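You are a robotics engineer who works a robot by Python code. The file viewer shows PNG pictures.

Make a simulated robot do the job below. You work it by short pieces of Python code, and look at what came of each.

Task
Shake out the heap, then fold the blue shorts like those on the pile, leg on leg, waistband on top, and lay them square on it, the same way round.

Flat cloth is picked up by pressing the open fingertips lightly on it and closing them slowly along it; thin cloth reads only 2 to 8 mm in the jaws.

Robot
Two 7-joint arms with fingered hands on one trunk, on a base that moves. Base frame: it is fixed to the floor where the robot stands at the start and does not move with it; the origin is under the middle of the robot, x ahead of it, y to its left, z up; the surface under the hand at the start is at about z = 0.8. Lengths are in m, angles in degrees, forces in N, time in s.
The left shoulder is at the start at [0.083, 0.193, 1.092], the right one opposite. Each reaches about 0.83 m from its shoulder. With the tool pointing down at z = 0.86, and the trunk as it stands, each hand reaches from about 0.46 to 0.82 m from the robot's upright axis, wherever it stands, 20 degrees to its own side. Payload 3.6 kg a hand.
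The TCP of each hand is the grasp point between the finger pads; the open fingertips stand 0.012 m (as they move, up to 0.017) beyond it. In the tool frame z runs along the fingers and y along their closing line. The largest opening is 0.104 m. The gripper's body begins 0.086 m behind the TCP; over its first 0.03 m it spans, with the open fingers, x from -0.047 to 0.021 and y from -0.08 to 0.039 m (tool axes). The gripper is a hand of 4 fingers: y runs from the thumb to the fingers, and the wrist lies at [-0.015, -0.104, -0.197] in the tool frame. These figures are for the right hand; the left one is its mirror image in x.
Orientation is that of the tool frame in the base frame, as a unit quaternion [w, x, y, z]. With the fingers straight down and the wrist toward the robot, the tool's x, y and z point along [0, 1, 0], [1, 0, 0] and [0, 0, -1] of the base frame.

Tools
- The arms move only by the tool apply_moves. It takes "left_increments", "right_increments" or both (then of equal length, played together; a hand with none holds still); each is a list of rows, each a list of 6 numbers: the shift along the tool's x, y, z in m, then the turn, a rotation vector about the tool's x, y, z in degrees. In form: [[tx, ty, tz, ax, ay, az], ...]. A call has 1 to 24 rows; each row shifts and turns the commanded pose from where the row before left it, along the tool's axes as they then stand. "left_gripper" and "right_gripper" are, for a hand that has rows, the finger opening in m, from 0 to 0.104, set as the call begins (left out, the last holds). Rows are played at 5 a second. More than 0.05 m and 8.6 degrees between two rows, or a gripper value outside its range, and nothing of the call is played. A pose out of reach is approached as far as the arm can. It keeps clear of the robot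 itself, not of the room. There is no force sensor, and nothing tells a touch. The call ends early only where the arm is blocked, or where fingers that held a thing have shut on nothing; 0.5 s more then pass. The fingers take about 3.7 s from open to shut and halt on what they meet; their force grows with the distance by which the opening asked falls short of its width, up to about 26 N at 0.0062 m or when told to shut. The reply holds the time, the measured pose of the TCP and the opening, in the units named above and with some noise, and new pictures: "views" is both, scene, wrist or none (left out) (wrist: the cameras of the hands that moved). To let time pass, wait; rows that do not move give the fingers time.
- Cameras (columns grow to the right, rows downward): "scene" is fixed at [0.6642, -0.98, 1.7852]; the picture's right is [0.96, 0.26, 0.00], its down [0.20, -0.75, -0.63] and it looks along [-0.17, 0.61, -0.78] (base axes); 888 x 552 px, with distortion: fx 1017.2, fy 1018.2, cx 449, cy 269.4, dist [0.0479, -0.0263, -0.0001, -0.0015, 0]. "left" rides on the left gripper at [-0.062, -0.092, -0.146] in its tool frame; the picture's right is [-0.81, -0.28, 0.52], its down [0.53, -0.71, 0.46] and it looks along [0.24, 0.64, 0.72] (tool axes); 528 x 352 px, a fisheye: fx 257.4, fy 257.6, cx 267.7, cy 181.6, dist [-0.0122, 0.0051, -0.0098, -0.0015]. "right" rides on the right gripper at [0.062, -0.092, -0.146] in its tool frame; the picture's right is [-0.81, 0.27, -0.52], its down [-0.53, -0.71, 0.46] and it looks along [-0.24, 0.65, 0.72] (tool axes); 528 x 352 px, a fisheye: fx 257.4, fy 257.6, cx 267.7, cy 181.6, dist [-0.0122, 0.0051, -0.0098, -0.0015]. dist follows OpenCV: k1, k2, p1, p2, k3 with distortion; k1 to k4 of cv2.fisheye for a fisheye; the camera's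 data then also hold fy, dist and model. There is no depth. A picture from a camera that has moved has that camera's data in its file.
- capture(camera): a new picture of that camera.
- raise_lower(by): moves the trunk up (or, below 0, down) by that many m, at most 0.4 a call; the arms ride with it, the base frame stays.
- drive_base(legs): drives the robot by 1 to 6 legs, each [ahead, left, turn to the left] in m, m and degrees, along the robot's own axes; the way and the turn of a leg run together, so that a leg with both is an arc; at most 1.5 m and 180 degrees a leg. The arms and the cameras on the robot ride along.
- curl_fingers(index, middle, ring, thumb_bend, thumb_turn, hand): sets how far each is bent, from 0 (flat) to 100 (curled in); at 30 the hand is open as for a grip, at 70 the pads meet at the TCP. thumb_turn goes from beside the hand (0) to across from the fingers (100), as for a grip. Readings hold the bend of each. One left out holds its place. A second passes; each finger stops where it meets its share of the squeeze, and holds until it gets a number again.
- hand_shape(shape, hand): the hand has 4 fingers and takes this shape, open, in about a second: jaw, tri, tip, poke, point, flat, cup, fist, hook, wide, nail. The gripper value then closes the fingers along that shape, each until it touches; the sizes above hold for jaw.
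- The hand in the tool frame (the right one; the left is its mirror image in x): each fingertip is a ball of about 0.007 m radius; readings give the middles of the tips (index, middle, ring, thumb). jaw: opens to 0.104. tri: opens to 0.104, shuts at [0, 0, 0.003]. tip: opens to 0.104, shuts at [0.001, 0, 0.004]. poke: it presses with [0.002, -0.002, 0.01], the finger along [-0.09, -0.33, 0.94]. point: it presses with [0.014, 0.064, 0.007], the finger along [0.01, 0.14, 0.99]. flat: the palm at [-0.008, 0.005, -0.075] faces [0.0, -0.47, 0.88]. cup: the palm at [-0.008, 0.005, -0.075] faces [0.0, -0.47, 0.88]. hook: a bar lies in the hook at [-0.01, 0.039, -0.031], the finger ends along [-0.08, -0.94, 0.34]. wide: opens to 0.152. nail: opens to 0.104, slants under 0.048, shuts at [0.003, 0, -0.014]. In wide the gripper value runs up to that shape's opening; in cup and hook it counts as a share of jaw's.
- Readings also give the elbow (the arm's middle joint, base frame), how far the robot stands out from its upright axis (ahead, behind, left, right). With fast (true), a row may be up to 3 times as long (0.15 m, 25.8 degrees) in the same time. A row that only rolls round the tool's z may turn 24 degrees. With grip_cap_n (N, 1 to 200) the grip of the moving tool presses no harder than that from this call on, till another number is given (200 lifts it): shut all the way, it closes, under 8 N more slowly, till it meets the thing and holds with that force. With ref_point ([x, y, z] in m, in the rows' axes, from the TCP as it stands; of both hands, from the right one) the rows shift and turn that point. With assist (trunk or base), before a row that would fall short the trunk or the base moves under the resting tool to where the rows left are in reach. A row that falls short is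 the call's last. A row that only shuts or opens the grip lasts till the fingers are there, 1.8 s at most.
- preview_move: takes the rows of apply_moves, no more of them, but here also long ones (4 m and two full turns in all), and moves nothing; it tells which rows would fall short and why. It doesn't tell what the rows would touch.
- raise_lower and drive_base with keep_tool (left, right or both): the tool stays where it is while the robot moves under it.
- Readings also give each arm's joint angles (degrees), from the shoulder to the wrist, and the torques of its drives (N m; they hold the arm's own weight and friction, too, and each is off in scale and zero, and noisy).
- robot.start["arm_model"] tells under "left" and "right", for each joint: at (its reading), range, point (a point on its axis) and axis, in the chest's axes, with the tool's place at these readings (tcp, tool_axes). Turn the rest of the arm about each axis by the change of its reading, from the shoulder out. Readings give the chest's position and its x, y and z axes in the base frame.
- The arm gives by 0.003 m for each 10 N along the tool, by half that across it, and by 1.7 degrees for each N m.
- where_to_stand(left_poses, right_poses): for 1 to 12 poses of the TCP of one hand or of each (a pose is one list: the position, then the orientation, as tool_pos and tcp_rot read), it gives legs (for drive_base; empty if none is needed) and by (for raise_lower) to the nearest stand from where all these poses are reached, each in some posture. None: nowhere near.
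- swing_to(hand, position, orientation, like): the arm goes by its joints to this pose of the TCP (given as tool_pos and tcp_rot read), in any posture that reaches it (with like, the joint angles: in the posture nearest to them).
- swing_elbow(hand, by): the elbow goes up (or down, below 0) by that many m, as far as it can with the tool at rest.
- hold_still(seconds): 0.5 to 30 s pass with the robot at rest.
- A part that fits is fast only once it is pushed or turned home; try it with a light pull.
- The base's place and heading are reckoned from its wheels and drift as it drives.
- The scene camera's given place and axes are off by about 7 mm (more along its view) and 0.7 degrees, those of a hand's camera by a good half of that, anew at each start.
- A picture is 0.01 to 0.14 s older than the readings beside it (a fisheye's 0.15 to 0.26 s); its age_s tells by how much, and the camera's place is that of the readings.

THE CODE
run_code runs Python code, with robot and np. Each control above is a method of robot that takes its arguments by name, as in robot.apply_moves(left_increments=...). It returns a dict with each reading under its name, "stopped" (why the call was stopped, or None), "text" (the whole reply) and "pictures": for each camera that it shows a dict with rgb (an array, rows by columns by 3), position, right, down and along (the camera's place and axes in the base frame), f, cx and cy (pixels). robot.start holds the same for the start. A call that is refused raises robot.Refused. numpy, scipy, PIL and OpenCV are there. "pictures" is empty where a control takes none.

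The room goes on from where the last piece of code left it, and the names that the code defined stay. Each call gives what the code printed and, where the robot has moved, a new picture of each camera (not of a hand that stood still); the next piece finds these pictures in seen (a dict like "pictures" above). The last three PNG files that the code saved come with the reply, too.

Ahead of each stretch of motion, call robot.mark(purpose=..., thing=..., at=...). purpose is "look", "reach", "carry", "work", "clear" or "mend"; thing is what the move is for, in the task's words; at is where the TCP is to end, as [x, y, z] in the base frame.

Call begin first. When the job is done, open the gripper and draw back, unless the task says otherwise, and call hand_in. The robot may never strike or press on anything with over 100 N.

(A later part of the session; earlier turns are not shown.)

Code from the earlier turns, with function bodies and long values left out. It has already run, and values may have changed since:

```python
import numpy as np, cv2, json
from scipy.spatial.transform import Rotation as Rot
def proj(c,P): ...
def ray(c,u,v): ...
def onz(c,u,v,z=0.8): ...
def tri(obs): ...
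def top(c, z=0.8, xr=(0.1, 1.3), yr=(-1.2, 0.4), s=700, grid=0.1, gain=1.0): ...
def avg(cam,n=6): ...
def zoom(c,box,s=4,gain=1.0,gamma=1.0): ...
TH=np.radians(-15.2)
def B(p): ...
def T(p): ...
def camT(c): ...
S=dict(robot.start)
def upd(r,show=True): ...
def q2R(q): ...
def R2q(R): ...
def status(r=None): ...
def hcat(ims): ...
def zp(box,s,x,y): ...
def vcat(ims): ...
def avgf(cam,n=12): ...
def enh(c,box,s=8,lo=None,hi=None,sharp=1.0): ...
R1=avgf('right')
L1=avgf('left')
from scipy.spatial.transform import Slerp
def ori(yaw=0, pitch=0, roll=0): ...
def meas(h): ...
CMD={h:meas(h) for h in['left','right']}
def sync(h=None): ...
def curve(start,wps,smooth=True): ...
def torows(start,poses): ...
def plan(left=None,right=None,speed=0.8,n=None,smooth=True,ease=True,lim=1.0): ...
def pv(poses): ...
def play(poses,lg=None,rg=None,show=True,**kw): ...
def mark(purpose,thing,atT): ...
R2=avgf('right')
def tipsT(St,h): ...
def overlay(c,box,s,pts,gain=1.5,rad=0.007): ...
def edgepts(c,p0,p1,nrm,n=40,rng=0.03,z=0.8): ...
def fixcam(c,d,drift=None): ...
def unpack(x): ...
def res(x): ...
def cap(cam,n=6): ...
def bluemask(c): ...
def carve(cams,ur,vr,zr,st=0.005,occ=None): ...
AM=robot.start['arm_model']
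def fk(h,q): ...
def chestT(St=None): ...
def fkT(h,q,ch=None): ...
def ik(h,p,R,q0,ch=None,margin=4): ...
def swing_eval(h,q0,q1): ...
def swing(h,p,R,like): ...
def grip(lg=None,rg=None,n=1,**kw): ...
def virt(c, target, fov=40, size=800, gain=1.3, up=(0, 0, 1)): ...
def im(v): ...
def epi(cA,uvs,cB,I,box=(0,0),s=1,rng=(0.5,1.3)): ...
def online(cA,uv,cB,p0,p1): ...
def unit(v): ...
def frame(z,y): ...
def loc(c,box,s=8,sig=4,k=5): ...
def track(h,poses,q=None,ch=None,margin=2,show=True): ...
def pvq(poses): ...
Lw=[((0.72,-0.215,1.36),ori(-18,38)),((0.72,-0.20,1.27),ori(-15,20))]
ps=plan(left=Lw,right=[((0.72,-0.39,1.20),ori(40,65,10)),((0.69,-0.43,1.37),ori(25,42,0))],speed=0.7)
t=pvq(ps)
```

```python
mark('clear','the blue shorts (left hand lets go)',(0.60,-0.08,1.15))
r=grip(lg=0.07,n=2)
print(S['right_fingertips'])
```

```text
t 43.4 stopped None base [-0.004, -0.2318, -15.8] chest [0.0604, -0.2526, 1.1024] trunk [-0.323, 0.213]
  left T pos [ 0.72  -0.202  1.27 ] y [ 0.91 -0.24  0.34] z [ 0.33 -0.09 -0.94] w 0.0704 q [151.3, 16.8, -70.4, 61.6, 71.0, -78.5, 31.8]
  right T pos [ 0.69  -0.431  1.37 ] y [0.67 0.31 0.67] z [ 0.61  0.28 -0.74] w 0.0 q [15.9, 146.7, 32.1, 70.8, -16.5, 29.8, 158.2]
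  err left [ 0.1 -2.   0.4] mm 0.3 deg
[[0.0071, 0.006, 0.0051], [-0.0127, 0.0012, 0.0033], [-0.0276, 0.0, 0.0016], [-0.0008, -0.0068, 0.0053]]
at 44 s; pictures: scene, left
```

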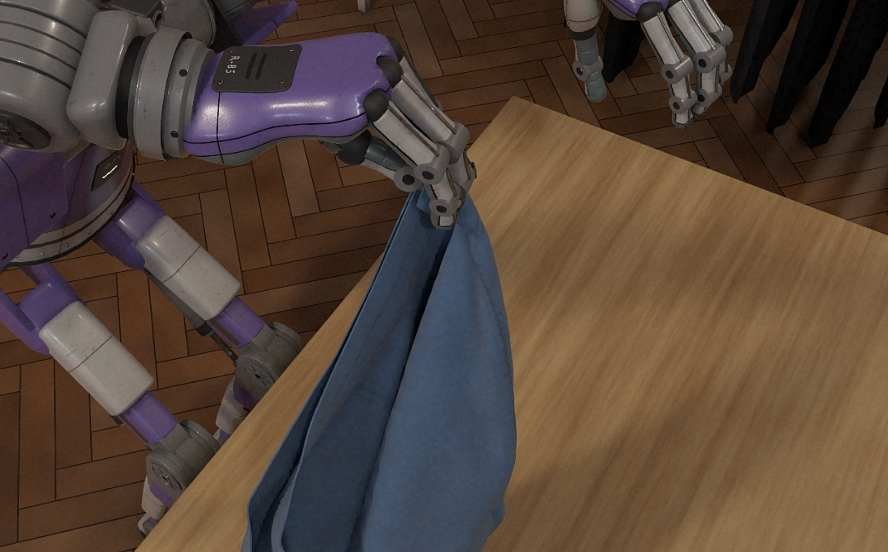

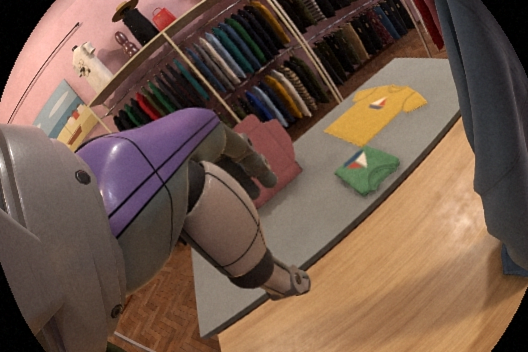

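```python
q0=np.array(S['right_joint angles'])
for tgt,R in[((0.68,-0.28,1.45),ori(15,55,0))]:
  for like in[[160,30,-80,80,50,-50,55],[150,30,-60,80,-60,40,150],[120,20,-40,80,-80,40,100]]:
    q1,e=ik('right',np.array(tgt),R,np.array(like,float));print(q1.round(),e)
    for a in np.linspace(0,1,9):
        p,Rr,pts=fkT('right',q0*(1-a)+q1*a);print('  ',round(a,2),p.round(2),Rr[:,2].round(2),pts[3].round(2))
print(pvq({'right':[(np.array([0.69,-0.46,1.35]),ori(10,35)),(np.array([0.62,-0.46,1.0]),ori(0,10)),(np.array([0.55,-0.46,0.85]),ori(0,0))]}))
print(pvq({'right':[(np.array([0.68,-0.30,1.42]),ori(30,55))]}))
```

```text
[165.  27. -78.  75.  61. -56.  46.] 0.006295154605655975
   0.0 [ 0.69 -0.43  1.37] [ 0.61  0.28 -0.74] [ 0.24 -0.58  1.34]
   0.12 [ 0.62 -0.63  1.47] [ 0.89  0.21 -0.4 ] [ 0.16 -0.65  1.31]
   0.25 [ 0.54 -0.8   1.48] [ 0.99  0.06 -0.11] [ 0.11 -0.7   1.24]
   0.38 [ 0.53 -0.91  1.41] [ 1.   -0.06  0.02] [ 0.12 -0.73  1.16]
   0.5 [ 0.59 -0.92  1.33] [ 1.   -0.04 -0.  ] [ 0.17 -0.73  1.1 ]
   0.62 [ 0.69 -0.82  1.31] [ 0.99  0.12 -0.09] [ 0.25 -0.71  1.09]
   0.75 [ 0.76 -0.65  1.35] [ 0.92  0.32 -0.22] [ 0.32 -0.67  1.13]
   0.88 [ 0.75 -0.45  1.42] [ 0.82  0.39 -0.41] [ 0.36 -0.61  1.2 ]
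   1.0 [ 0.68 -0.28  1.45] [ 0.79  0.21 -0.57] [ 0.35 -0.54  1.29]
[ 137.   -7.    5.   70. -160.   83.  168.] 41.94788021685249
   0.0 [ 0.69 -0.43  1.37] [ 0.61  0.28 -0.74] [ 0.24 -0.58  1.34]
   0.12 [ 0.61 -0.62  1.41] [ 0.76  0.17 -0.63] [ 0.17 -0.66  1.29]
   0.25 [ 0.55 -0.76  1.38] [ 0.82  0.11 -0.56] [ 0.14 -0.71  1.2 ]
   0.38 [ 0.55 -0.83  1.29] [ 0.84  0.12 -0.53] [ 0.16 -0.73  1.11]
   0.5 [ 0.6  -0.83  1.22] [ 0.82  0.2  -0.53] [ 0.22 -0.72  1.04]
   0.62 [ 0.68 -0.75  1.2 ] [ 0.79  0.31 -0.54] [ 0.31 -0.67  1.02]
   0.75 [ 0.75 -0.62  1.25] [ 0.74  0.38 -0.55] [ 0.4  -0.59  1.05]
   0.88 [ 0.76 -0.46  1.34] [ 0.73  0.38 -0.57] [ 0.44 -0.5   1.11]
   1.0 [ 0.69 -0.29  1.45] [ 0.77  0.3  -0.56] [ 0.43 -0.39  1.2 ]
[ 137.   -7.    5.   70. -160.   83.  168.] 41.9478798888544
   0.0 [ 0.69 -0.43  1.37] [ 0.61  0.28 -0.74] [ 0.24 -0.58  1.34]
   0.12 [ 0.61 -0.62  1.41] [ 0.76  0.17 -0.63] [ 0.17 -0.66  1.29]
   0.25 [ 0.55 -0.76  1.38] [ 0.82  0.11 -0.56] [ 0.14 -0.71  1.2 ]
   0.38 [ 0.55 -0.83  1.29] [ 0.84  0.12 -0.53] [ 0.16 -0.73  1.11]
   0.5 [ 0.6  -0.83  1.22] [ 0.82  0.2  -0.53] [ 0.22 -0.72  1.04]
   0.62 [ 0.68 -0.75  1.2 ] [ 0.79  0.31 -0.54] [ 0.31 -0.67  1.02]
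   0.75 [ 0.75 -0.62  1.25] [ 0.74  0.38 -0.55] [ 0.4  -0.59  1.05]
   0.88 [ 0.76 -0.46  1.34] [ 0.73  0.38 -0.57] [ 0.44 -0.5   1.11]
   1.0 [ 0.69 -0.29  1.45] [ 0.77  0.3  -0.56] [ 0.43 -0.39  1.2 ]
right hand would fall short: row 1, 2, 3 (row 1: joint 2, 7 at its end (1 is at the shoulder); short by 0.019 m and 10.0 degrees; another posture of the arm reaches the last pose; with assist the robot looks for a place from which the rows are in reach)
right hand would fall short: row 1 (row 1: joint 2, 7 at its end (1 is at the shoulder); short by 0.07 m and 7.0 degrees; another posture of the arm reaches the last pose; with assist the robot looks for a place from which the rows are in reach)
at 46 s; pictures: scene
```

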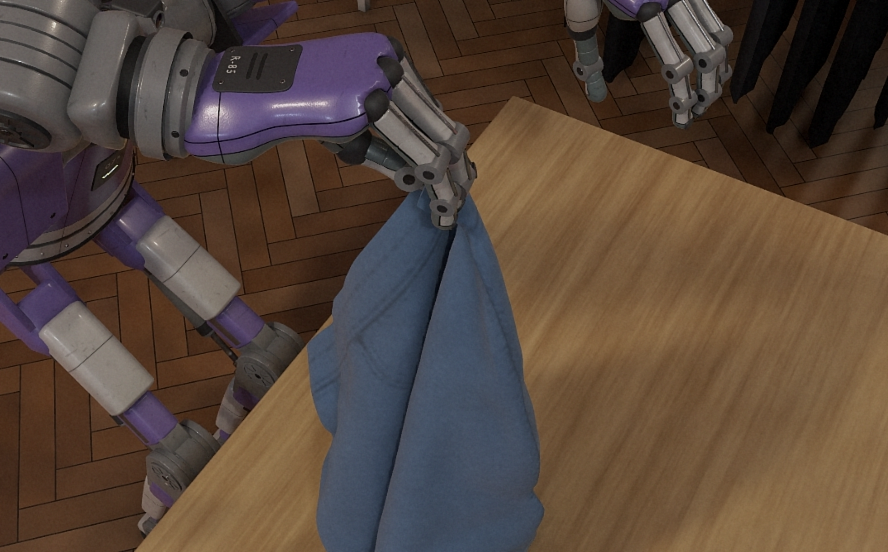

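```python
cS=cap('scene',6);cR=cap('right',6)
zoom(cS,(295,160,555,552),3,2.0).save('a.png')
loc(cS,(295,160,555,552),3,3,7).save('b.png')
zoom(cR,(30,150,330,352),4,1.5,0.7).save('c.png')
```

```text
at 49 s; pictures: a.png, b.png, c.png
```

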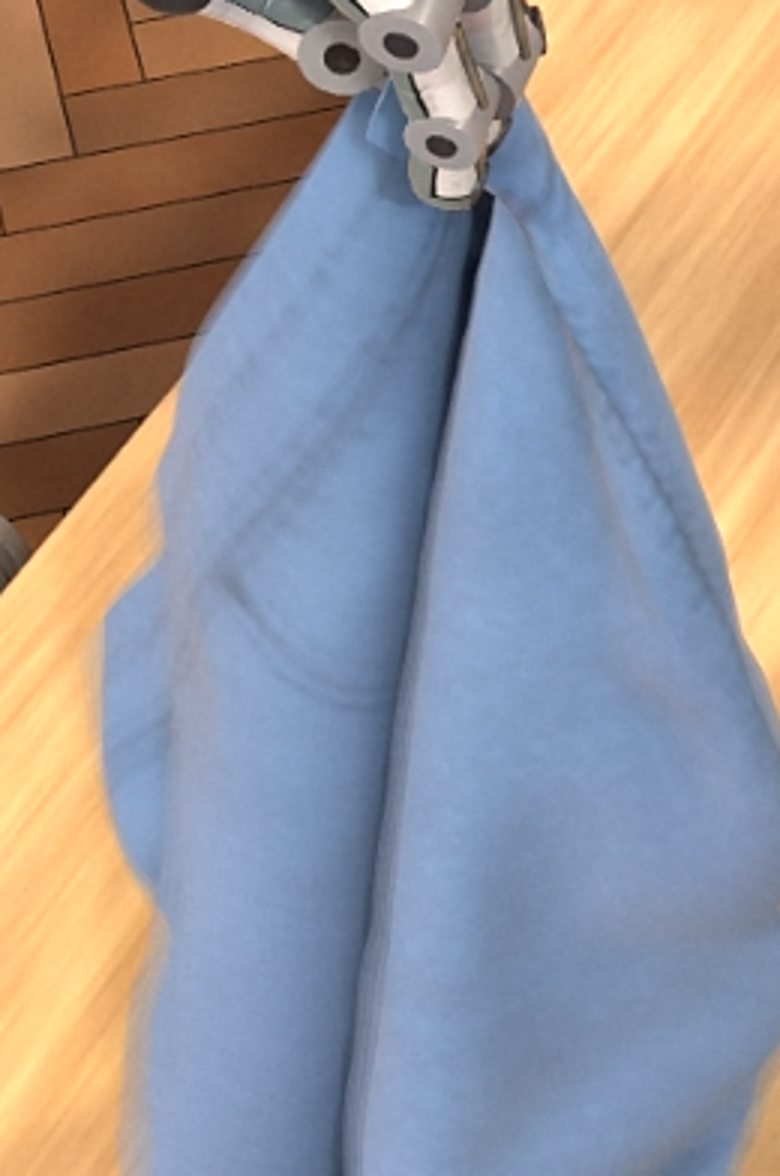

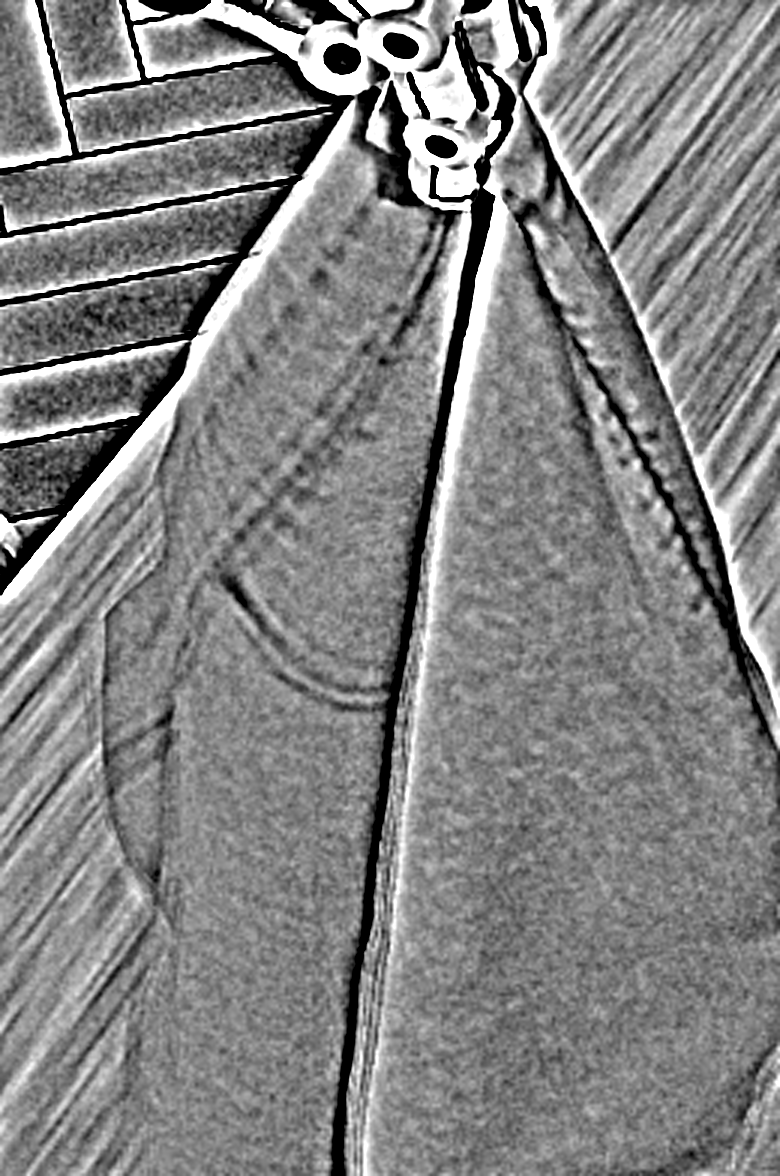

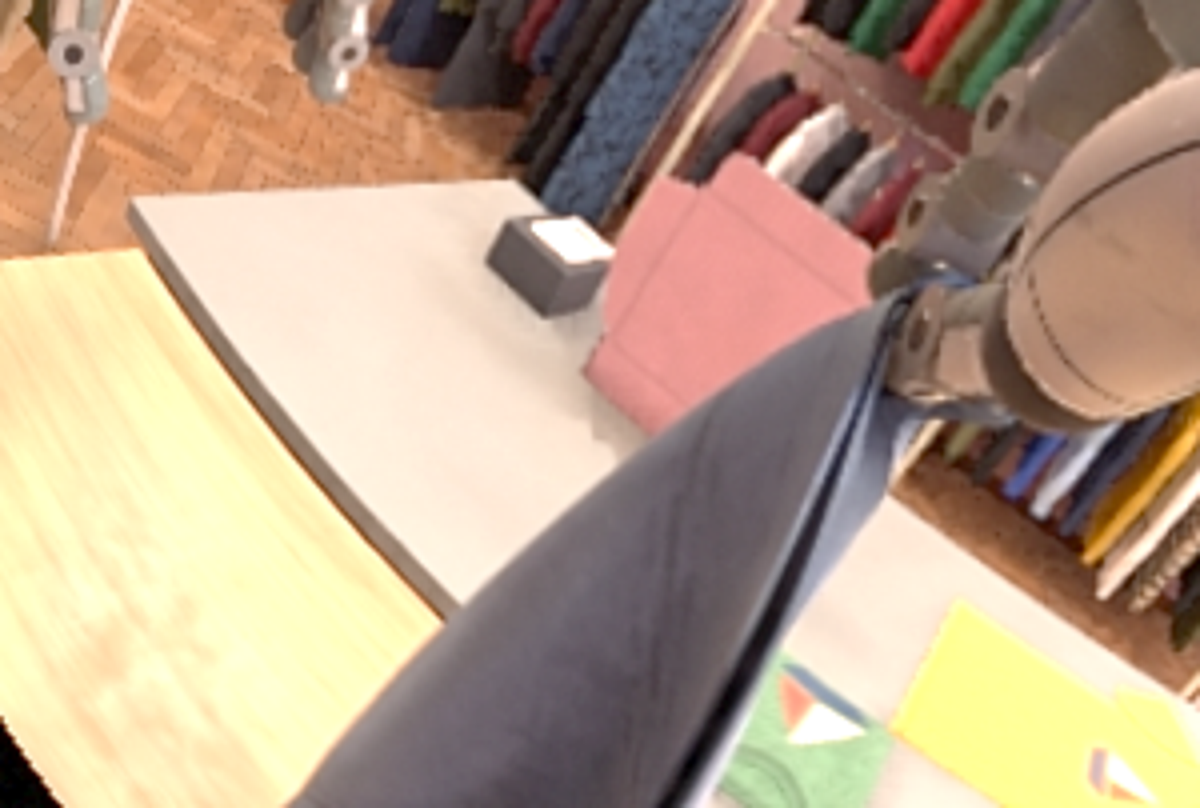

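```python
hcat([loc(R1,(170,120,300,290),5,3,9),loc(L1,(405,25,528,180),5,3,9)]).save('a.png')
hcat([loc(R2,(295,250,425,352),6,3,9),enh(L1,(405,25,528,180),5,lo=62,hi=95,sharp=0)]).save('b.png')
cS=cap('scene',6);loc(cS,(295,160,555,552),3,3,7).save('c.png')
```

```text
at 51 s; pictures: a.png, b.png, c.png
```

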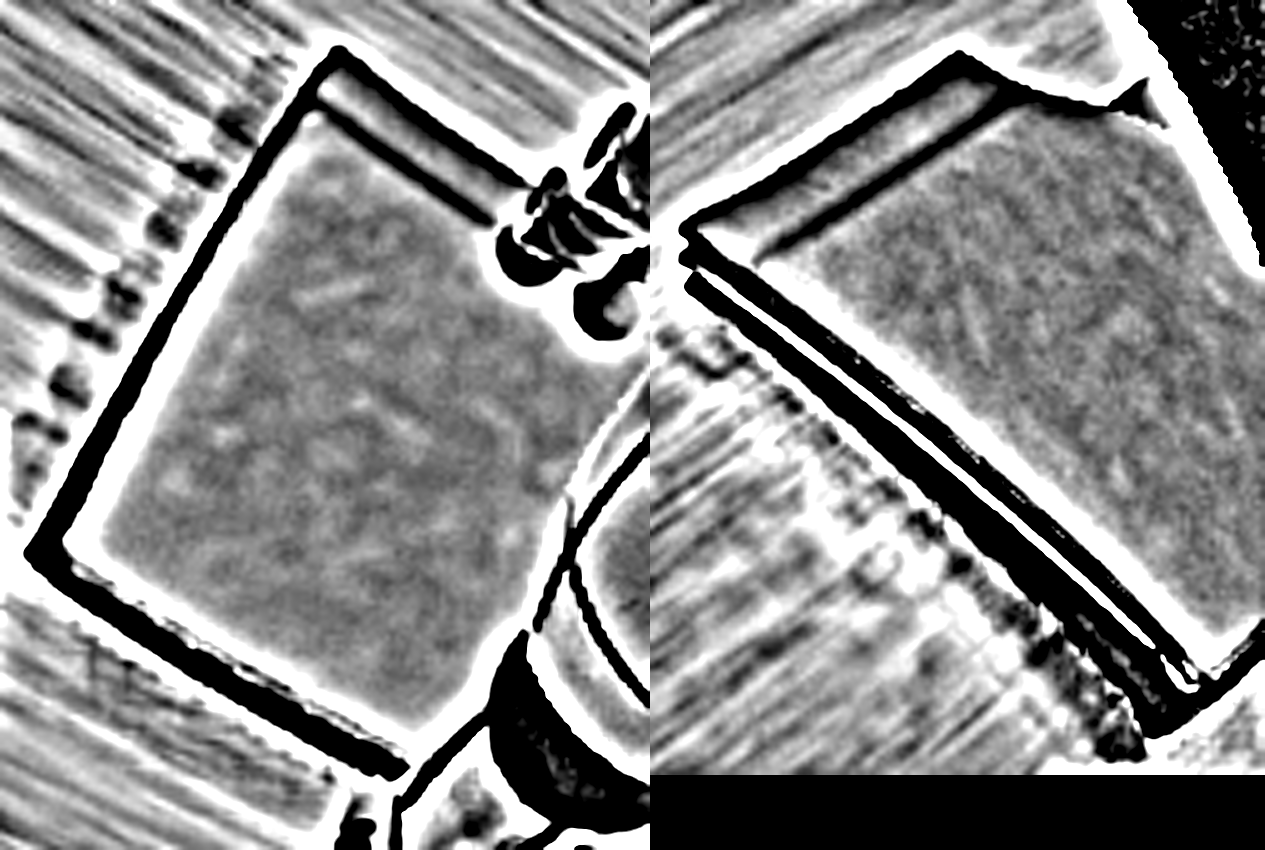

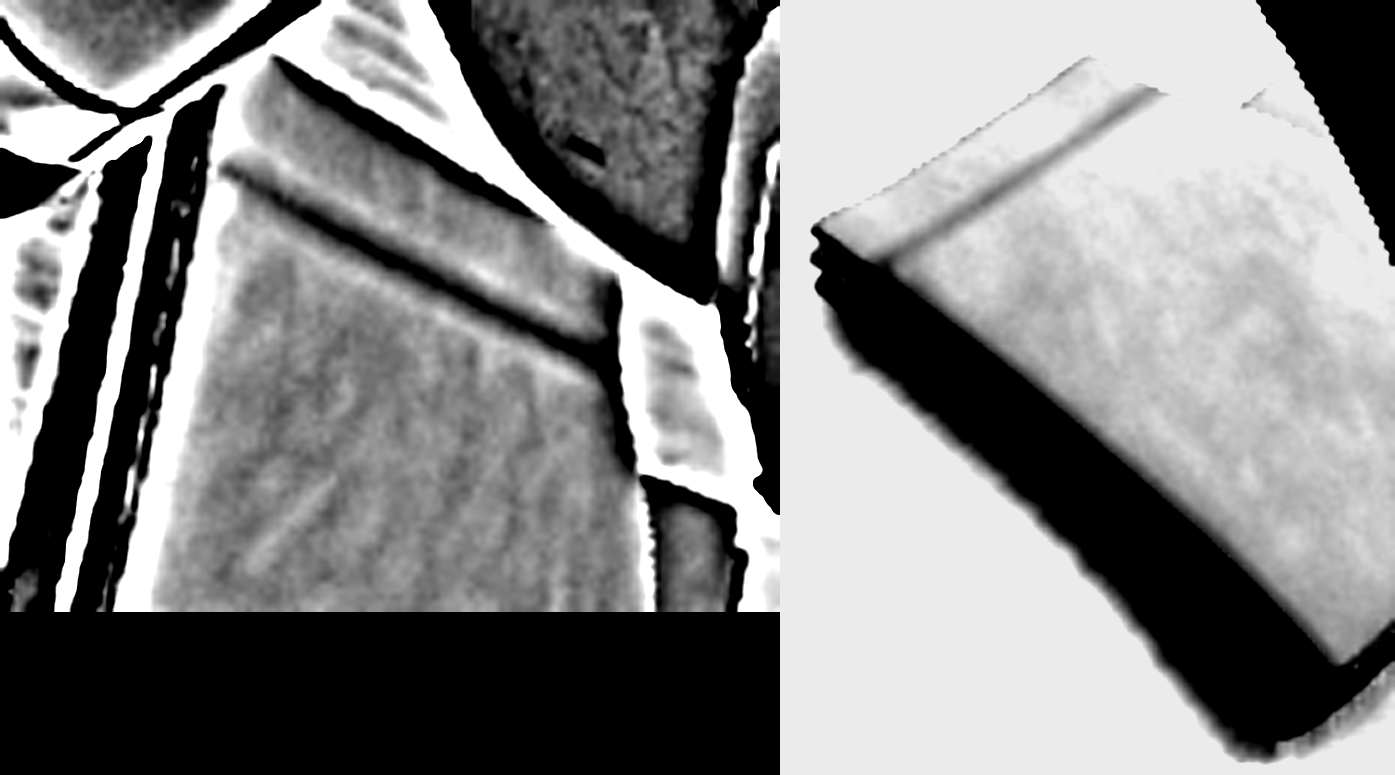

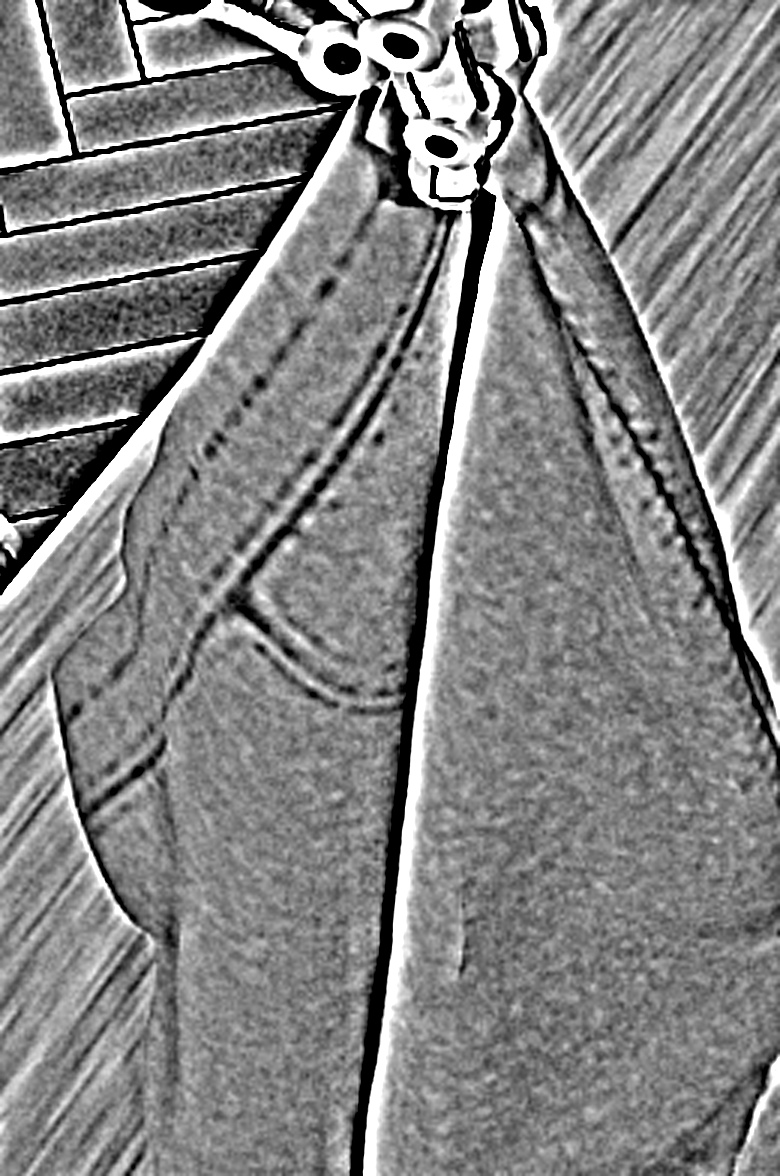

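```python
q0=np.array(S['right_joint angles']);p0=meas('right')[0];fin=np.array([0.68,-0.28,1.44])
def segdist(P,a,b):
    t=np.clip((P-a)@(b-a)/((b-a)@(b-a)),0,1);return np.linalg.norm(P-(a+t[:,None]*(b-a)),axis=1)
out=[]
for u in(0.52,0.58,0.64):
 for v in(-0.45,-0.52,-0.6):
  for z in(1.36,1.44):
   for yaw,pit in((20,50),(40,50)):
    tgt=np.array([u,v,z])
    q1,e=ik('right',tgt,ori(yaw,pit),np.array([155,60,-80,100,40,-30,70.]))
    P=np.array([fkT('right',q0*(1-a)+q1*a)[0] for a in np.linspace(0,1,15)])
    L=np.linalg.norm(np.diff(P,axis=0),axis=1).sum()+np.linalg.norm(fin-tgt)
    out.append((round(segdist(P,p0,tgt).max(),3),round(L,2),tgt,yaw,q1.round(),round(e,1),P[:,2].min().round(2),P[:,1].min().round(2)))
for o in sorted(out,key=lambda o:o[0])[:14]:print(o)
```

```text
(np.float64(0.33), np.float64(1.41), array([ 0.52, -0.6 ,  1.36]), 20, array([162.,  80., -66.,  94., 103., -64.,   4.]), np.float64(0.0), np.float64(1.35), np.float64(-0.91))
(np.float64(0.351), np.float64(1.27), array([ 0.52, -0.52,  1.36]), 20, array([164.,  76., -68., 106.,  94., -62.,  21.]), np.float64(0.0), np.float64(1.36), np.float64(-0.85))
(np.float64(0.356), np.float64(1.43), array([ 0.58, -0.6 ,  1.36]), 20, array([156.,  73., -65.,  86., 100., -60.,  -0.]), np.float64(0.0), np.float64(1.33), np.float64(-0.93))
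(np.float64(0.37), np.float64(1.54), array([ 0.52, -0.6 ,  1.36]), 40, array([147.,  74., -49.,  76., 122., -74., -19.]), np.float64(0.0), np.float64(1.32), np.float64(-0.96))
(np.float64(0.376), np.float64(1.29), array([ 0.58, -0.52,  1.36]), 20, array([160.,  71., -70.,  98.,  91., -57.,  17.]), np.float64(0.0), np.float64(1.35), np.float64(-0.88))
(np.float64(0.378), np.float64(1.36), array([ 0.52, -0.52,  1.36]), 40, array([149.,  74., -54.,  91., 119., -63.,  -6.]), np.float64(0.0), np.float64(1.35), np.float64(-0.89))
(np.float64(0.384), np.float64(1.19), array([ 0.52, -0.45,  1.36]), 20, array([166.,  70., -69., 113.,  85., -63.,  35.]), np.float64(0.0), np.float64(1.36), np.float64(-0.82))
(np.float64(0.393), np.float64(1.6), array([ 0.52, -0.6 ,  1.44]), 20, array([166.,  65., -57.,  75.,  96., -77.,   1.]), np.float64(0.0), np.float64(1.37), np.float64(-0.98))
(np.float64(0.399), np.float64(1.5), array([ 0.64, -0.6 ,  1.36]), 20, array([150.,  65., -62.,  75.,  98., -57.,  -6.]), np.float64(0.0), np.float64(1.31), np.float64(-0.96))
(np.float64(0.4), np.float64(1.24), array([ 0.52, -0.45,  1.36]), 40, array([152.,  70., -58., 101., 111., -57.,   7.]), np.float64(0.0), np.float64(1.36), np.float64(-0.84))
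(np.float64(0.409), np.float64(1.21), array([ 0.58, -0.45,  1.36]), 20, array([164.,  65., -75., 104.,  83., -56.,  32.]), np.float64(0.0), np.float64(1.36), np.float64(-0.85))
(np.float64(0.411), np.float64(1.44), array([ 0.52, -0.52,  1.44]), 20, array([166.,  62., -58.,  88.,  91., -74.,  16.]), np.float64(0.0), np.float64(1.37), np.float64(-0.92))
(np.float64(0.414), np.float64(1.35), array([ 0.64, -0.52,  1.36]), 20, array([155.,  63., -70.,  87.,  90., -53.,  12.]), np.float64(0.0), np.float64(1.33), np.float64(-0.91))
(np.float64(0.416), np.float64(1.41), array([ 0.58, -0.52,  1.36]), 40, array([142.,  65., -49.,  82., 114., -64., -11.]), np.float64(0.0), np.float64(1.32), np.float64(-0.92))
at 51 s; pictures: none, as the robot has not moved
```

```python
ps=plan(left=[((0.58,-0.02,1.15),ori(-55,35,0))],speed=0.8)
o=track('left',ps['left']);t=pvq(ps);print(t)
if 'every row' in t:
    mark('reach','other waistband corner of the blue shorts',(0.58,-0.02,1.15))
    r=play(ps)
    mark('work','shake out the blue shorts',(0.70,-0.28,1.44))
    try:
        r=swing('right',(0.70,-0.28,1.44),ori(25,55,0),[162,27,-78,72,61,-56,46])
    except robot.Refused as e: print('refused',e)
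```

```text
left 0 [149.  23. -69.  70.  72. -77.  32.] 0.0
left 3 [135.  49. -60.  97.  85. -66.  19.] 0.0
left 6 [116.  70. -48. 104. 115. -56. -15.] 0.0
left 7 [113.  73. -46. 104. 122. -56. -23.] 0.0
every row is in reach
t 55.1 stopped None base [-0.004, -0.2318, -15.8] chest [0.0605, -0.2526, 1.102] trunk [-0.323, 0.213]
  left T pos [ 0.58  -0.021  1.151] y [ 0.47 -0.67  0.57] z [ 0.33 -0.46 -0.82] w 0.0704 q [114.9, 73.0, -48.6, 104.2, 122.0, -55.4, -22.4]
  right T pos [ 0.69  -0.431  1.369] y [0.67 0.31 0.67] z [ 0.61  0.28 -0.74] w 0.0 q [15.9, 146.7, 32.2, 70.8, -16.5, 29.9, 158.2]
  err left [-0.5 -1.1  1.2] mm 0.4 deg
refused it found no way there; nothing moved
at 55 s; pictures: scene, left
```

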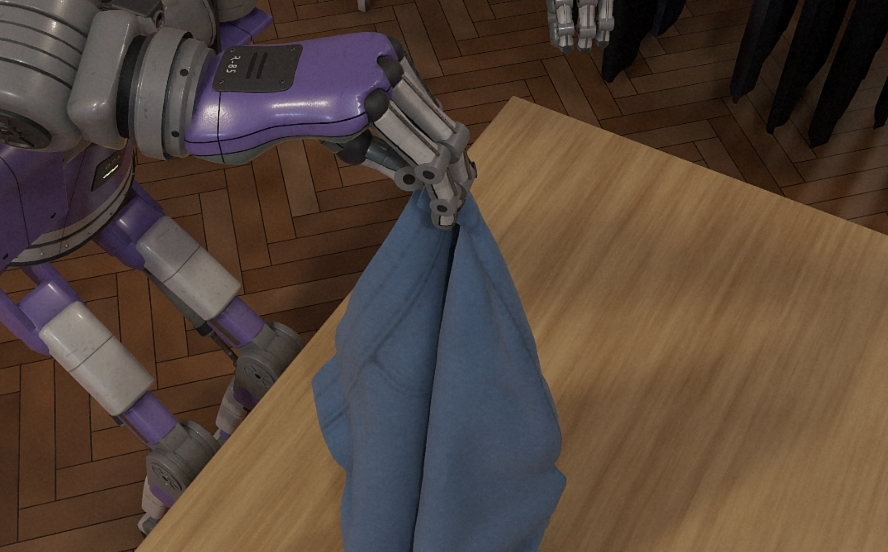

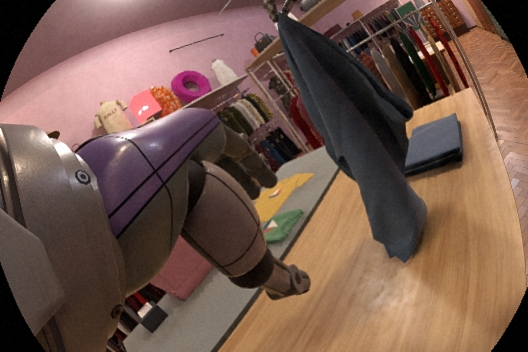

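```python
def onv(c,uv,v):
    d=ray(c,*uv);return c['position']+d*(v-c['position'][1])/d[1]
for v in(-0.35,-0.38): print('knee',onv(cS,(168,467),v),'front',onv(cS,(205,440),v+0.03),'hip',onv(cS,(60,330),v+0.03))
print('chest front low',onv(cS,(135,185),-0.225),onv(cS,(150,90),-0.225))
def jac(h,q,ch):
    p,R,_=fkT(h,q,ch);J=np.zeros((6,7))
    for i in range(7):
        d=np.array(q,float);d[i]+=0.01;p2,R2,_=fkT(h,d,ch)
        J[:,i]=np.r_[p2-p,Rot.from_matrix(R2@R.T).as_rotvec()]/np.radians(0.01)
    return p,R,J
def sim(h,poses,q=None,ch=None,sub=4,start=None,lam=0.02):
    q=np.array(S[h+'_joint angles'] if q is None else q,float);rg=np.array(AM[h]['range']);out=[]
    prev=start or fkT(h,q,ch)[:2]
    for P,Q in poses:
        sl=Slerp([0,1],Rot.from_matrix([prev[1],Q]))
        for a in np.linspace(0,1,sub+1)[1:]:
            pt=prev[0]*(1-a)+P*a;Rt=sl(a).as_matrix()
            for it in range(2):
                p,R,J=jac(h,q,ch);e=np.r_[pt-p,Rot.from_matrix(Rt@R.T).as_rotvec()]
                free=np.ones(7)
                for k in range(3):
                    Jf=J*free;dq=np.degrees(Jf.T@np.linalg.solve(Jf@Jf.T+lam**2*np.eye(6),e))
                    bad=((q+dq>rg[:,1])|(q+dq<rg[:,0]))&(free>0)
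                    if not bad.any():break
                    free[bad]=0
                q=np.clip(q+dq,rg[:,0],rg[:,1])
        p,R,pts=fkT(h,q,ch)
        out.append((q.copy(),np.linalg.norm(p-P)*1000,np.degrees(Rot.from_matrix(Q@R.T).magnitude()),pts[3]));prev=(P,Q)
    return out
def shw(o,step=3):
    for i in sorted(set(list(range(0,len(o),step))+[len(o)-1])): print(i,o[i][0].round(),round(o[i][1],1),round(o[i][2],1),o[i][3].round(2))
for du,dv in[(0.09,0.13),(0.09,0.18)]:
    d=np.array([du,dv,0]);p,R=meas('right')
    o=sim('right',[(p-d*a,R) for a in np.linspace(0,1,6)[1:]]);shw(o,10)
    qs=o[-1][0];ps_=p-d
    for tgt in[(0.75,-0.26,1.44),(0.72,-0.30,1.42)]:
      for like in([162,45,-78,90,61,-56,46],[130,50,-50,90,30,-30,70]):
        tg=np.array(tgt)-d
        q1,e=ik('right',tg,ori(15,55),np.array(like,float))
        P=np.array([fkT('right',qs*(1-a)+q1*a)[0] for a in np.linspace(0,1,15)])
        print('   ',tgt,q1.round(),round(e,1),segdist(P,ps_,tg).max().round(3),P[:,2].min().round(2))
```

```text
knee [ 0.1516 -0.35    0.4128] front [ 0.2196 -0.32    0.5067] hip [-0.0174 -0.32    0.6069]
knee [ 0.2042 -0.38    0.5092] front [ 0.2642 -0.35    0.5906] hip [ 0.0428 -0.35    0.6842]
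chest front low [ 0.1262 -0.225   0.8912] [ 0.2049 -0.225   1.0741]
0 [ 19. 143.  31.  73. -17.  32. 157.] 0.0 0.0 [ 0.22 -0.6   1.33]
4 [ 32. 129.  25.  75. -22.  44. 152.] 0.0 0.0 [ 0.17 -0.65  1.3 ]
    (0.75, -0.26, 1.44) [164.  43. -75.  82.  69. -55.  36.] 0.0 0.287 1.37
    (0.75, -0.26, 1.44) [153.  39. -56.  82.  60. -65.  31.] 0.0 0.301 1.37
    (0.72, -0.3, 1.42) [164.  52. -74.  91.  72. -56.  35.] 0.0 0.272 1.37
    (0.72, -0.3, 1.42) [150.  48. -53.  91.  64. -66.  31.] 0.0 0.282 1.37
0 [ 19. 142.  31.  72. -18.  33. 156.] 0.0 0.0 [ 0.22 -0.6   1.33]
4 [ 28. 127.  28.  65. -21.  51. 146.] 0.0 0.0 [ 0.18 -0.66  1.29]
    (0.75, -0.26, 1.44) [163.  48. -73.  80.  74. -54.  28.] 0.0 0.28 1.37
    (0.75, -0.26, 1.44) [151.  43. -52.  80.  65. -64.  23.] 0.0 0.294 1.37
    (0.72, -0.3, 1.42) [163.  57. -72.  88.  78. -55.  26.] 0.0 0.27 1.37
    (0.72, -0.3, 1.42) [148.  52. -49.  88.  69. -65.  23.] 0.0 0.28 1.37
at 55 s; pictures: none, as the robot has not moved
```

```python
import itertools,time
t0=time.time();res_=[]
p,R=meas('right')
def dev(qs,q1):
    P=np.array([fkT('right',qs*(1-a)+q1*a)[0] for a in np.linspace(0,1,13)])
    return segdist(P,P[0],P[-1]).max(),min(P[0,2],P[-1,2])-P[:,2].min()
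for du,dv,dz in [(0.15,0.13,0),(0.15,0.05,0),(0.15,0.13,-0.08),(0.15,0.05,-0.1),(0.15,0.13,-0.15),(0.2,0.1,-0.1)]:
  for Ri,nm in[(R,'same'),(ori(10,45),'y10'),(ori(10,65),'y10p65')]:
    d=np.array([du,dv,-dz]);sl=Slerp([0,1],Rot.from_matrix([R,Ri]))
    o=sim('right',[(p-d*a,sl(a).as_matrix()) for a in np.linspace(0,1,6)[1:]],sub=2)
    qs=o[-1][0];b=[]
    for tg in[(0.60,-0.39,1.44),(0.56,-0.42,1.40),(0.54,-0.50,1.36)]:
        q1,e=ik('right',np.array(tg),ori(10,55),np.array([155,55,-70,95,61,-56,46.]))
        b.append(np.round(dev(qs,q1),2))
    print(du,dv,dz,nm,qs.round(),round(o[-1][1]),b)
print(time.time()-t0)
```

```text
0.15 0.13 0 same [ 47. 126.  17.  85. -25.  45. 157.] 0 [array([0.22, 0.  ]), array([0.19, 0.  ]), array([0.19, 0.  ])]
0.15 0.13 0 y10 [ 57. 140.   1.  98. -26.  27. 169.] 0 [array([0.23, 0.  ]), array([0.2, 0. ]), array([0.2, 0. ])]
0.15 0.13 0 y10p65 [ 66. 134.  -9. 114. -26.  -2. 163.] 0 [array([0.19, 0.  ]), array([0.17, 0.  ]), array([0.17, 0.  ])]
0.15 0.05 0 same [ 49. 135.  16.  96. -23.  34. 165.] 0 [array([0.28, 0.  ]), array([0.26, 0.  ]), array([0.24, 0.  ])]
0.15 0.05 0 y10 [ 56. 147.   1. 103. -20.  21. 170.] 34 [array([0.27, 0.  ]), array([0.25, 0.  ]), array([0.25, 0.  ])]
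0.15 0.05 0 y10p65 [ 61. 147.  -2. 122. -10. -13. 160.] 0 [array([0.28, 0.  ]), array([0.25, 0.  ]), array([0.23, 0.  ])]
0.15 0.13 -0.08 same [ 59. 120.   2. 101. -30.  35. 157.] 0 [array([0.2, 0. ]), array([0.18, 0.  ]), array([0.17, 0.  ])]
0.15 0.13 -0.08 y10 [ 63. 139. -11. 113. -28.  14. 167.] 0 [array([0.2, 0. ]), array([0.18, 0.  ]), array([0.18, 0.  ])]
0.15 0.13 -0.08 y10p65 [ 71. 130. -21. 126. -29. -13. 157.] 0 [array([0.17, 0.  ]), array([0.14, 0.  ]), array([0.15, 0.  ])]
0.15 0.05 -0.1 same [ 57. 130.   2. 115. -27.  19. 163.] 0 [array([0.25, 0.  ]), array([0.22, 0.  ]), array([0.17, 0.  ])]
0.15 0.05 -0.1 y10 [ 60. 146.  -9. 122. -24.   3. 170.] 26 [array([0.25, 0.  ]), array([0.23, 0.  ]), array([0.21, 0.  ])]
0.15 0.05 -0.1 y10p65 [ 60. 143. -12. 137. -21. -31. 161.] 0 [array([0.25, 0.  ]), array([0.23, 0.  ]), array([0.2, 0. ])]
0.15 0.13 -0.15 same [ 69. 117. -14. 112. -33.  27. 153.] 0 [array([0.18, 0.  ]), array([0.16, 0.  ]), array([0.14, 0.  ])]
0.15 0.13 -0.15 y10 [ 65. 137. -20. 124. -29.   2. 163.] 0 [array([0.2, 0. ]), array([0.18, 0.  ]), array([0.17, 0.  ])]
0.15 0.13 -0.15 y10p65 [ 76. 125. -33. 133. -35. -21. 153.] 0 [array([0.16, 0.  ]), array([0.14, 0.  ]), array([0.13, 0.  ])]
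0.2 0.1 -0.1 same [ 75. 124. -11. 115. -30.  31. 161.] 0 [array([0.2, 0. ]), array([0.18, 0.  ]), array([0.15, 0.  ])]
0.2 0.1 -0.1 y10 [ 74. 145. -16. 126. -27.  11. 170.] 0 [array([0.22, 0.  ]), array([0.2, 0. ]), array([0.18, 0.  ])]
0.2 0.1 -0.1 y10p65 [ 82. 137. -28. 138. -29. -16. 160.] 0 [array([0.19, 0.  ]), array([0.16, 0.  ]), array([0.16, 0.  ])]
3.1043429374694824
at 55 s; pictures: none, as the robot has not moved
```

```python
def baseT():
    x,y,h=S['robot x, y, heading'];return T([x,y,0])[:2],h-np.degrees(TH)
def drive(du,dv,dh=0,keep=None):
    b,h=baseT();a=np.radians(h+dh/2)
    k=1 if abs(dh)<1e-3 else np.radians(dh)/2/np.sin(np.radians(dh)/2)
    leg=[float(k*(du*np.cos(a)+dv*np.sin(a))),float(k*(-du*np.sin(a)+dv*np.cos(a))),float(dh)]
    off={h_:(meas(h_)[1].T@(CMD[h_][0]-meas(h_)[0]),meas(h_)[1].T@CMD[h_][1]) for h_ in CMD}
    r=upd(robot.drive_base(legs=[leg],**({'keep_tool':keep} if keep else {})))
    sync()
    print('base T',baseT());return r
mark('work','shake out the blue shorts',(0.70,-0.28,1.40))
r=drive(0.14,0.15,0,keep='right')
qs=np.array(S['right_joint angles'])
for tg in[(0.72,-0.28,1.42),(0.70,-0.28,1.40),(0.70,-0.32,1.38),(0.68,-0.34,1.38)]:
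    q1,e=ik('right',np.array(tg),ori(10,55),np.array([155,55,-70,95,61,-56,46.]));print(tg,q1.round(),np.round(dev(qs,q1),3))
```

```text
t 60.2 stopped None base [0.1736, -0.1249, -15.5] chest [0.2376, -0.1421, 1.1028] trunk [-0.323, 0.213]
  left T pos [0.721 0.133 1.15 ] y [ 0.48 -0.67  0.57] z [ 0.33 -0.46 -0.82] w 0.0704 q [114.6, 73.0, -48.6, 104.2, 122.0, -55.2, -22.6]
  right T pos [ 0.693 -0.427  1.37 ] y [0.67 0.32 0.67] z [ 0.61  0.29 -0.74] w 0.0 q [43.7, 125.3, 18.8, 80.2, -24.6, 47.7, 153.8]
base T (array([ 0.2003, -0.075 ]), np.float64(-0.3000000000000007))
(0.72, -0.28, 1.42) [164.  55. -68. 102.  67. -68.  43.] [0.207 0.   ]
(0.7, -0.28, 1.4) [164.  59. -67. 109.  67. -69.  46.] [0.192 0.   ]
(0.7, -0.32, 1.38) [161.  66. -66. 111.  69. -65.  42.] [0.189 0.   ]
(0.68, -0.34, 1.38) [162.  70. -65. 112.  73. -66.  39.] [0.2 0. ]
at 60 s; pictures: scene, right, left
```

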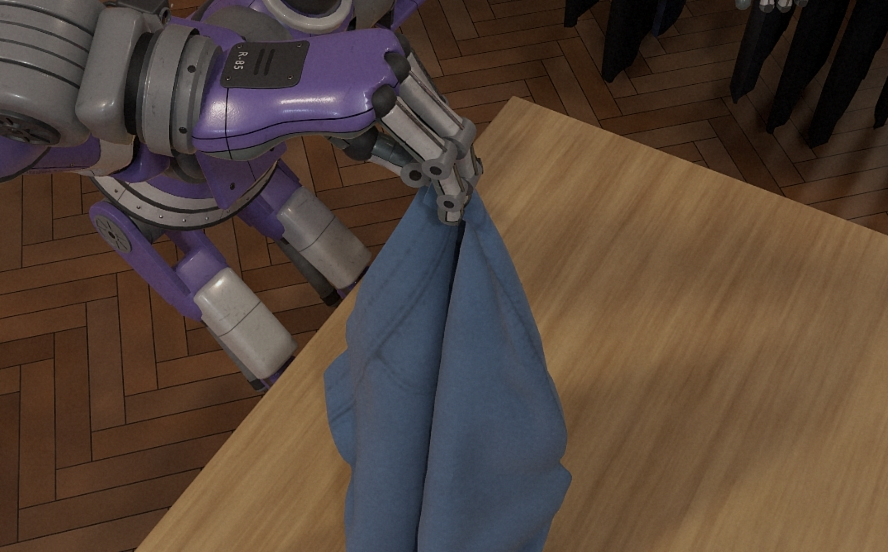

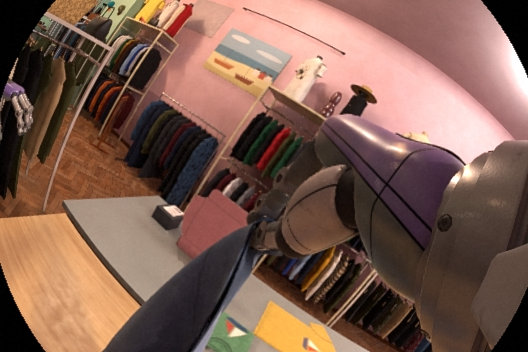

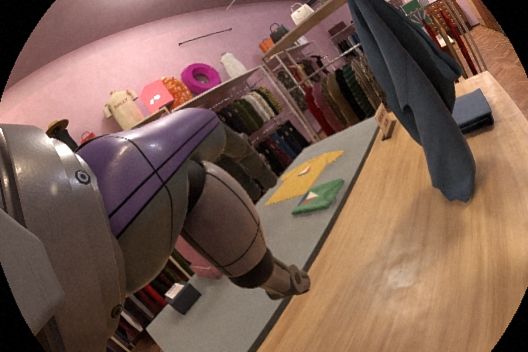

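```python
c_=[]
for u,v,z,yaw,pit in itertools.product((0.72,0.76),(-0.24,-0.30),(1.38,1.42),(-5,10),(55,70)):
    tg=np.array([u,v,z]);q1,e=ik('right',tg,ori(yaw,pit),np.array([160,55,-68,100,64,-60,46.]))
    c_.append((round(dev(qs,q1)[0],3),u,v,z,yaw,pit,q1.round()))
c_.sort(key=lambda x:x[0])
for x in c_[:10]:print(x)
```

```text
(np.float64(0.118), 0.72, -0.24, 1.38, 10, 70, array([153.,  60., -67., 122.,  39., -62.,  65.]))
(np.float64(0.124), 0.76, -0.24, 1.38, 10, 70, array([149.,  56., -67., 116.,  35., -58.,  64.]))
(np.float64(0.126), 0.72, -0.3, 1.38, 10, 70, array([152.,  69., -67., 120.,  45., -53.,  59.]))
(np.float64(0.13), 0.76, -0.3, 1.38, 10, 70, array([149.,  65., -67., 114.,  42., -49.,  58.]))
(np.float64(0.135), 0.72, -0.24, 1.38, -5, 70, array([158.,  51., -72., 123.,  30., -84.,  70.]))
(np.float64(0.138), 0.72, -0.3, 1.38, -5, 70, array([156.,  61., -70., 123.,  33., -75.,  65.]))
(np.float64(0.144), 0.76, -0.24, 1.38, -5, 70, array([155.,  49., -74., 117.,  26., -78.,  69.]))
(np.float64(0.144), 0.76, -0.3, 1.38, -5, 70, array([153.,  58., -71., 117.,  29., -70.,  65.]))
(np.float64(0.145), 0.72, -0.24, 1.42, 10, 70, array([157.,  56., -67., 115.,  44., -62.,  61.]))
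(np.float64(0.149), 0.76, -0.24, 1.42, 10, 70, array([154.,  53., -68., 109.,  40., -58.,  59.]))
at 60 s; pictures: none, as the robot has not moved
```

```python
tg=np.array([0.78,-0.23,1.42]);Rt=ori(15,66)
q1,e=ik('right',tg,Rt,np.array([153,52,-68,105,42,-56,58.]));print(q1.round(),dev(qs,q1))
mark('work','shake out the blue shorts',tg)
try:
    r=swing('right',tg,Rt,q1);print(S['right_fingertips'])
except robot.Refused as e: print('refused',e)
```

```text
[154.  50. -68. 101.  49. -52.  52.] (np.float64(0.16292269201363785), np.float64(0.0))
refused it found no way there; nothing moved
at 60 s; pictures: scene
```

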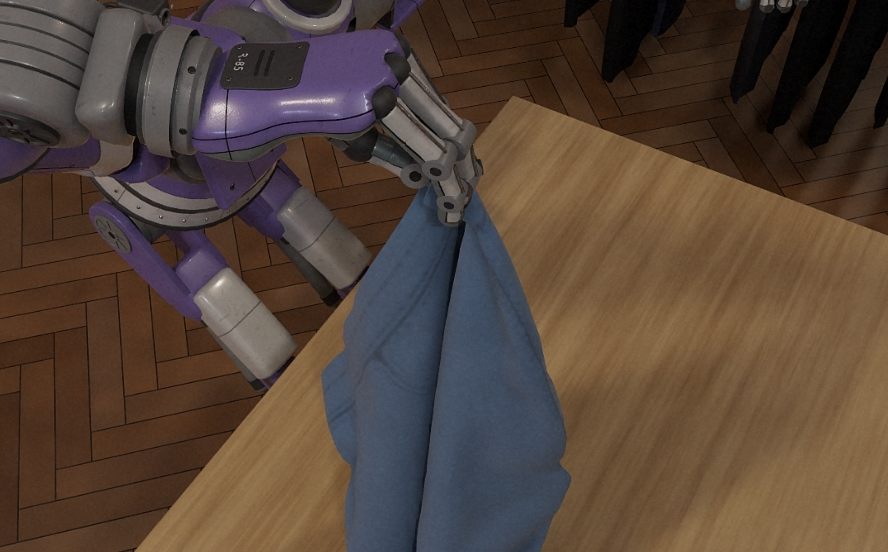

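```python
def dev2(qs,q1,h='right',ch=None):
    A=np.linspace(0,1,13);F=[fkT(h,qs*(1-a)+q1*a,ch) for a in A];P=np.array([f[0] for f in F])
    sl=Slerp([0,1],Rot.from_matrix([F[0][1],F[-1][1]]))
    ang=max(np.degrees((sl(a).inv()*Rot.from_matrix(f[1])).magnitude()) for a,f in zip(A,F))
    return np.round([segdist(P,P[0],P[-1]).max(),np.linalg.norm(P-(P[0]+A[:,None]*(P[-1]-P[0])),axis=1).max(),min(P[0,2],P[-1,2])-P[:,2].min(),ang],3)
qa=np.array([-22.3,137.2,50.6,93.4,85.2,-49.0,52.4])
print('accepted',dev2(qa,np.array([73.5,109.4,-29.8,118.5,133.1,-18.2,-25.1])))
print('asked',dev2(qa,np.array([58,56,26,118,83,-73,-2.])))
print('now',dev2(qs,q1))
c_=[]
for u,v,z,yaw,pit in itertools.product((0.68,0.76),(-0.24,-0.34,-0.44),(1.30,1.38),(10,30),(55,75)):
  for like in([150,55,-68,100,44,-60,56.],[110,60,-30,110,20,-50,70.]):
    tg=np.array([u,v,z]);q1,e=ik('right',tg,ori(yaw,pit),np.array(like))
    c_.append((dev2(qs,q1),u,v,z,yaw,pit,q1.round()))
c_.sort(key=lambda x:x[0][1])
for x in c_[:16]:print(x)
```

```text
accepted [0.046 0.079 0.    8.565]
asked [ 0.096  0.153  0.    15.143]
now [ 0.163  0.25   0.    48.32 ]
(array([ 0.017,  0.041,  0.   , 11.123]), 0.68, -0.34, 1.3, 30, 75, array([ 94.,  99., -30., 124.,  33.,  -2.,  79.]))
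(array([ 0.029,  0.073,  0.   , 20.835]), 0.68, -0.34, 1.3, 10, 75, array([107.,  91., -34., 137.,  27., -39.,  76.]))
(array([ 0.073,  0.086,  0.   , 19.253]), 0.76, -0.44, 1.3, 10, 75, array([103.,  88., -38., 112.,  34., -17.,  61.]))
(array([ 0.019,  0.095,  0.   , 22.968]), 0.68, -0.24, 1.3, 30, 75, array([106.,  76., -32., 135.,  37., -32.,  66.]))
(array([ 0.055,  0.107,  0.   , 24.236]), 0.76, -0.34, 1.3, 10, 75, array([104.,  73., -34., 124.,  25., -40.,  63.]))
(array([ 0.065,  0.109,  0.   , 23.584]), 0.68, -0.34, 1.3, 10, 75, array([146.,  91., -73., 137.,  28., -40.,  75.]))
(array([ 0.038,  0.112,  0.   , 21.381]), 0.68, -0.24, 1.3, 30, 75, array([136.,  81., -65., 135.,  27., -28.,  80.]))
(array([ 0.078,  0.122,  0.   , 25.38 ]), 0.68, -0.34, 1.3, 30, 75, array([143.,  94., -74., 125.,  77.,  -8.,  32.]))
(array([ 0.115,  0.123,  0.   , 20.423]), 0.76, -0.44, 1.3, 10, 75, array([140.,  89., -76., 112.,  32., -16.,  65.]))
(array([ 0.08 ,  0.127,  0.   , 22.28 ]), 0.76, -0.34, 1.3, 10, 75, array([134.,  79., -68., 124.,  18., -36.,  77.]))
(array([ 0.12 ,  0.128,  0.   , 32.337]), 0.68, -0.44, 1.38, 10, 75, array([112.,  90., -28., 114.,  68., -31.,  34.]))
(array([ 0.069,  0.134,  0.   , 29.524]), 0.76, -0.34, 1.3, 30, 75, array([ 97.,  75., -28., 111.,  82., -15.,  13.]))
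(array([ 0.051,  0.138,  0.   , 34.489]), 0.68, -0.24, 1.3, 10, 75, array([118.,  62., -36., 140.,  28., -69.,  63.]))
(array([ 0.05 ,  0.138,  0.   , 25.127]), 0.76, -0.24, 1.3, 30, 75, array([111.,  65., -42., 120.,  36., -27.,  57.]))
(array([ 0.057,  0.139,  0.   , 32.755]), 0.68, -0.24, 1.3, 10, 75, array([139.,  69., -61., 140.,  27., -63.,  75.]))
(array([ 0.059,  0.142,  0.   , 22.462]), 0.76, -0.24, 1.3, 30, 75, array([124.,  69., -58., 120.,  26., -23.,  71.]))
at 60 s; pictures: none, as the robot has not moved
```

```python
for tg,yaw,pit in [((0.76,-0.25,1.35),20,75),((0.75,-0.26,1.32),20,75),((0.74,-0.27,1.30),22,75)]:
    tg=np.array(tg);Rt=ori(yaw,pit)
    q1,e=ik('right',tg,Rt,np.array([135,62,-60,118,32,-40,66.]));q2,e=ik('right',tg,Rt,np.array([160,62,-80,118,32,-40,66.]))
    print(q1.round(),dev2(qs,q1),q2.round(),dev2(qs,q2))
    mark('work','shake out the blue shorts',tg)
    try:
        r=swing('right',tg,Rt,q1);print(S['right_fingertips']);break
    except robot.Refused as e: print('refused',e)
```

```text
[134.  64. -59. 119.  30. -40.  66.] [ 0.083  0.166  0.    30.51 ] [151.  67. -79. 119.  26. -36.  77.] [ 0.091  0.169  0.    29.481]
refused it found no way there; nothing moved
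[129.  70. -59. 124.  26. -38.  71.] [ 0.064  0.143  0.    26.297] [147.  72. -79. 124.  20. -35.  82.] [ 0.079  0.151  0.    25.668]
refused it found no way there; nothing moved
[126.  75. -58. 127.  23. -32.  75.] [ 0.051  0.125  0.    22.345] [145.  77. -80. 127.  17. -30.  85.] [ 0.072  0.138  0.    22.073]
refused it found no way there; nothing moved
at 61 s; pictures: scene
```

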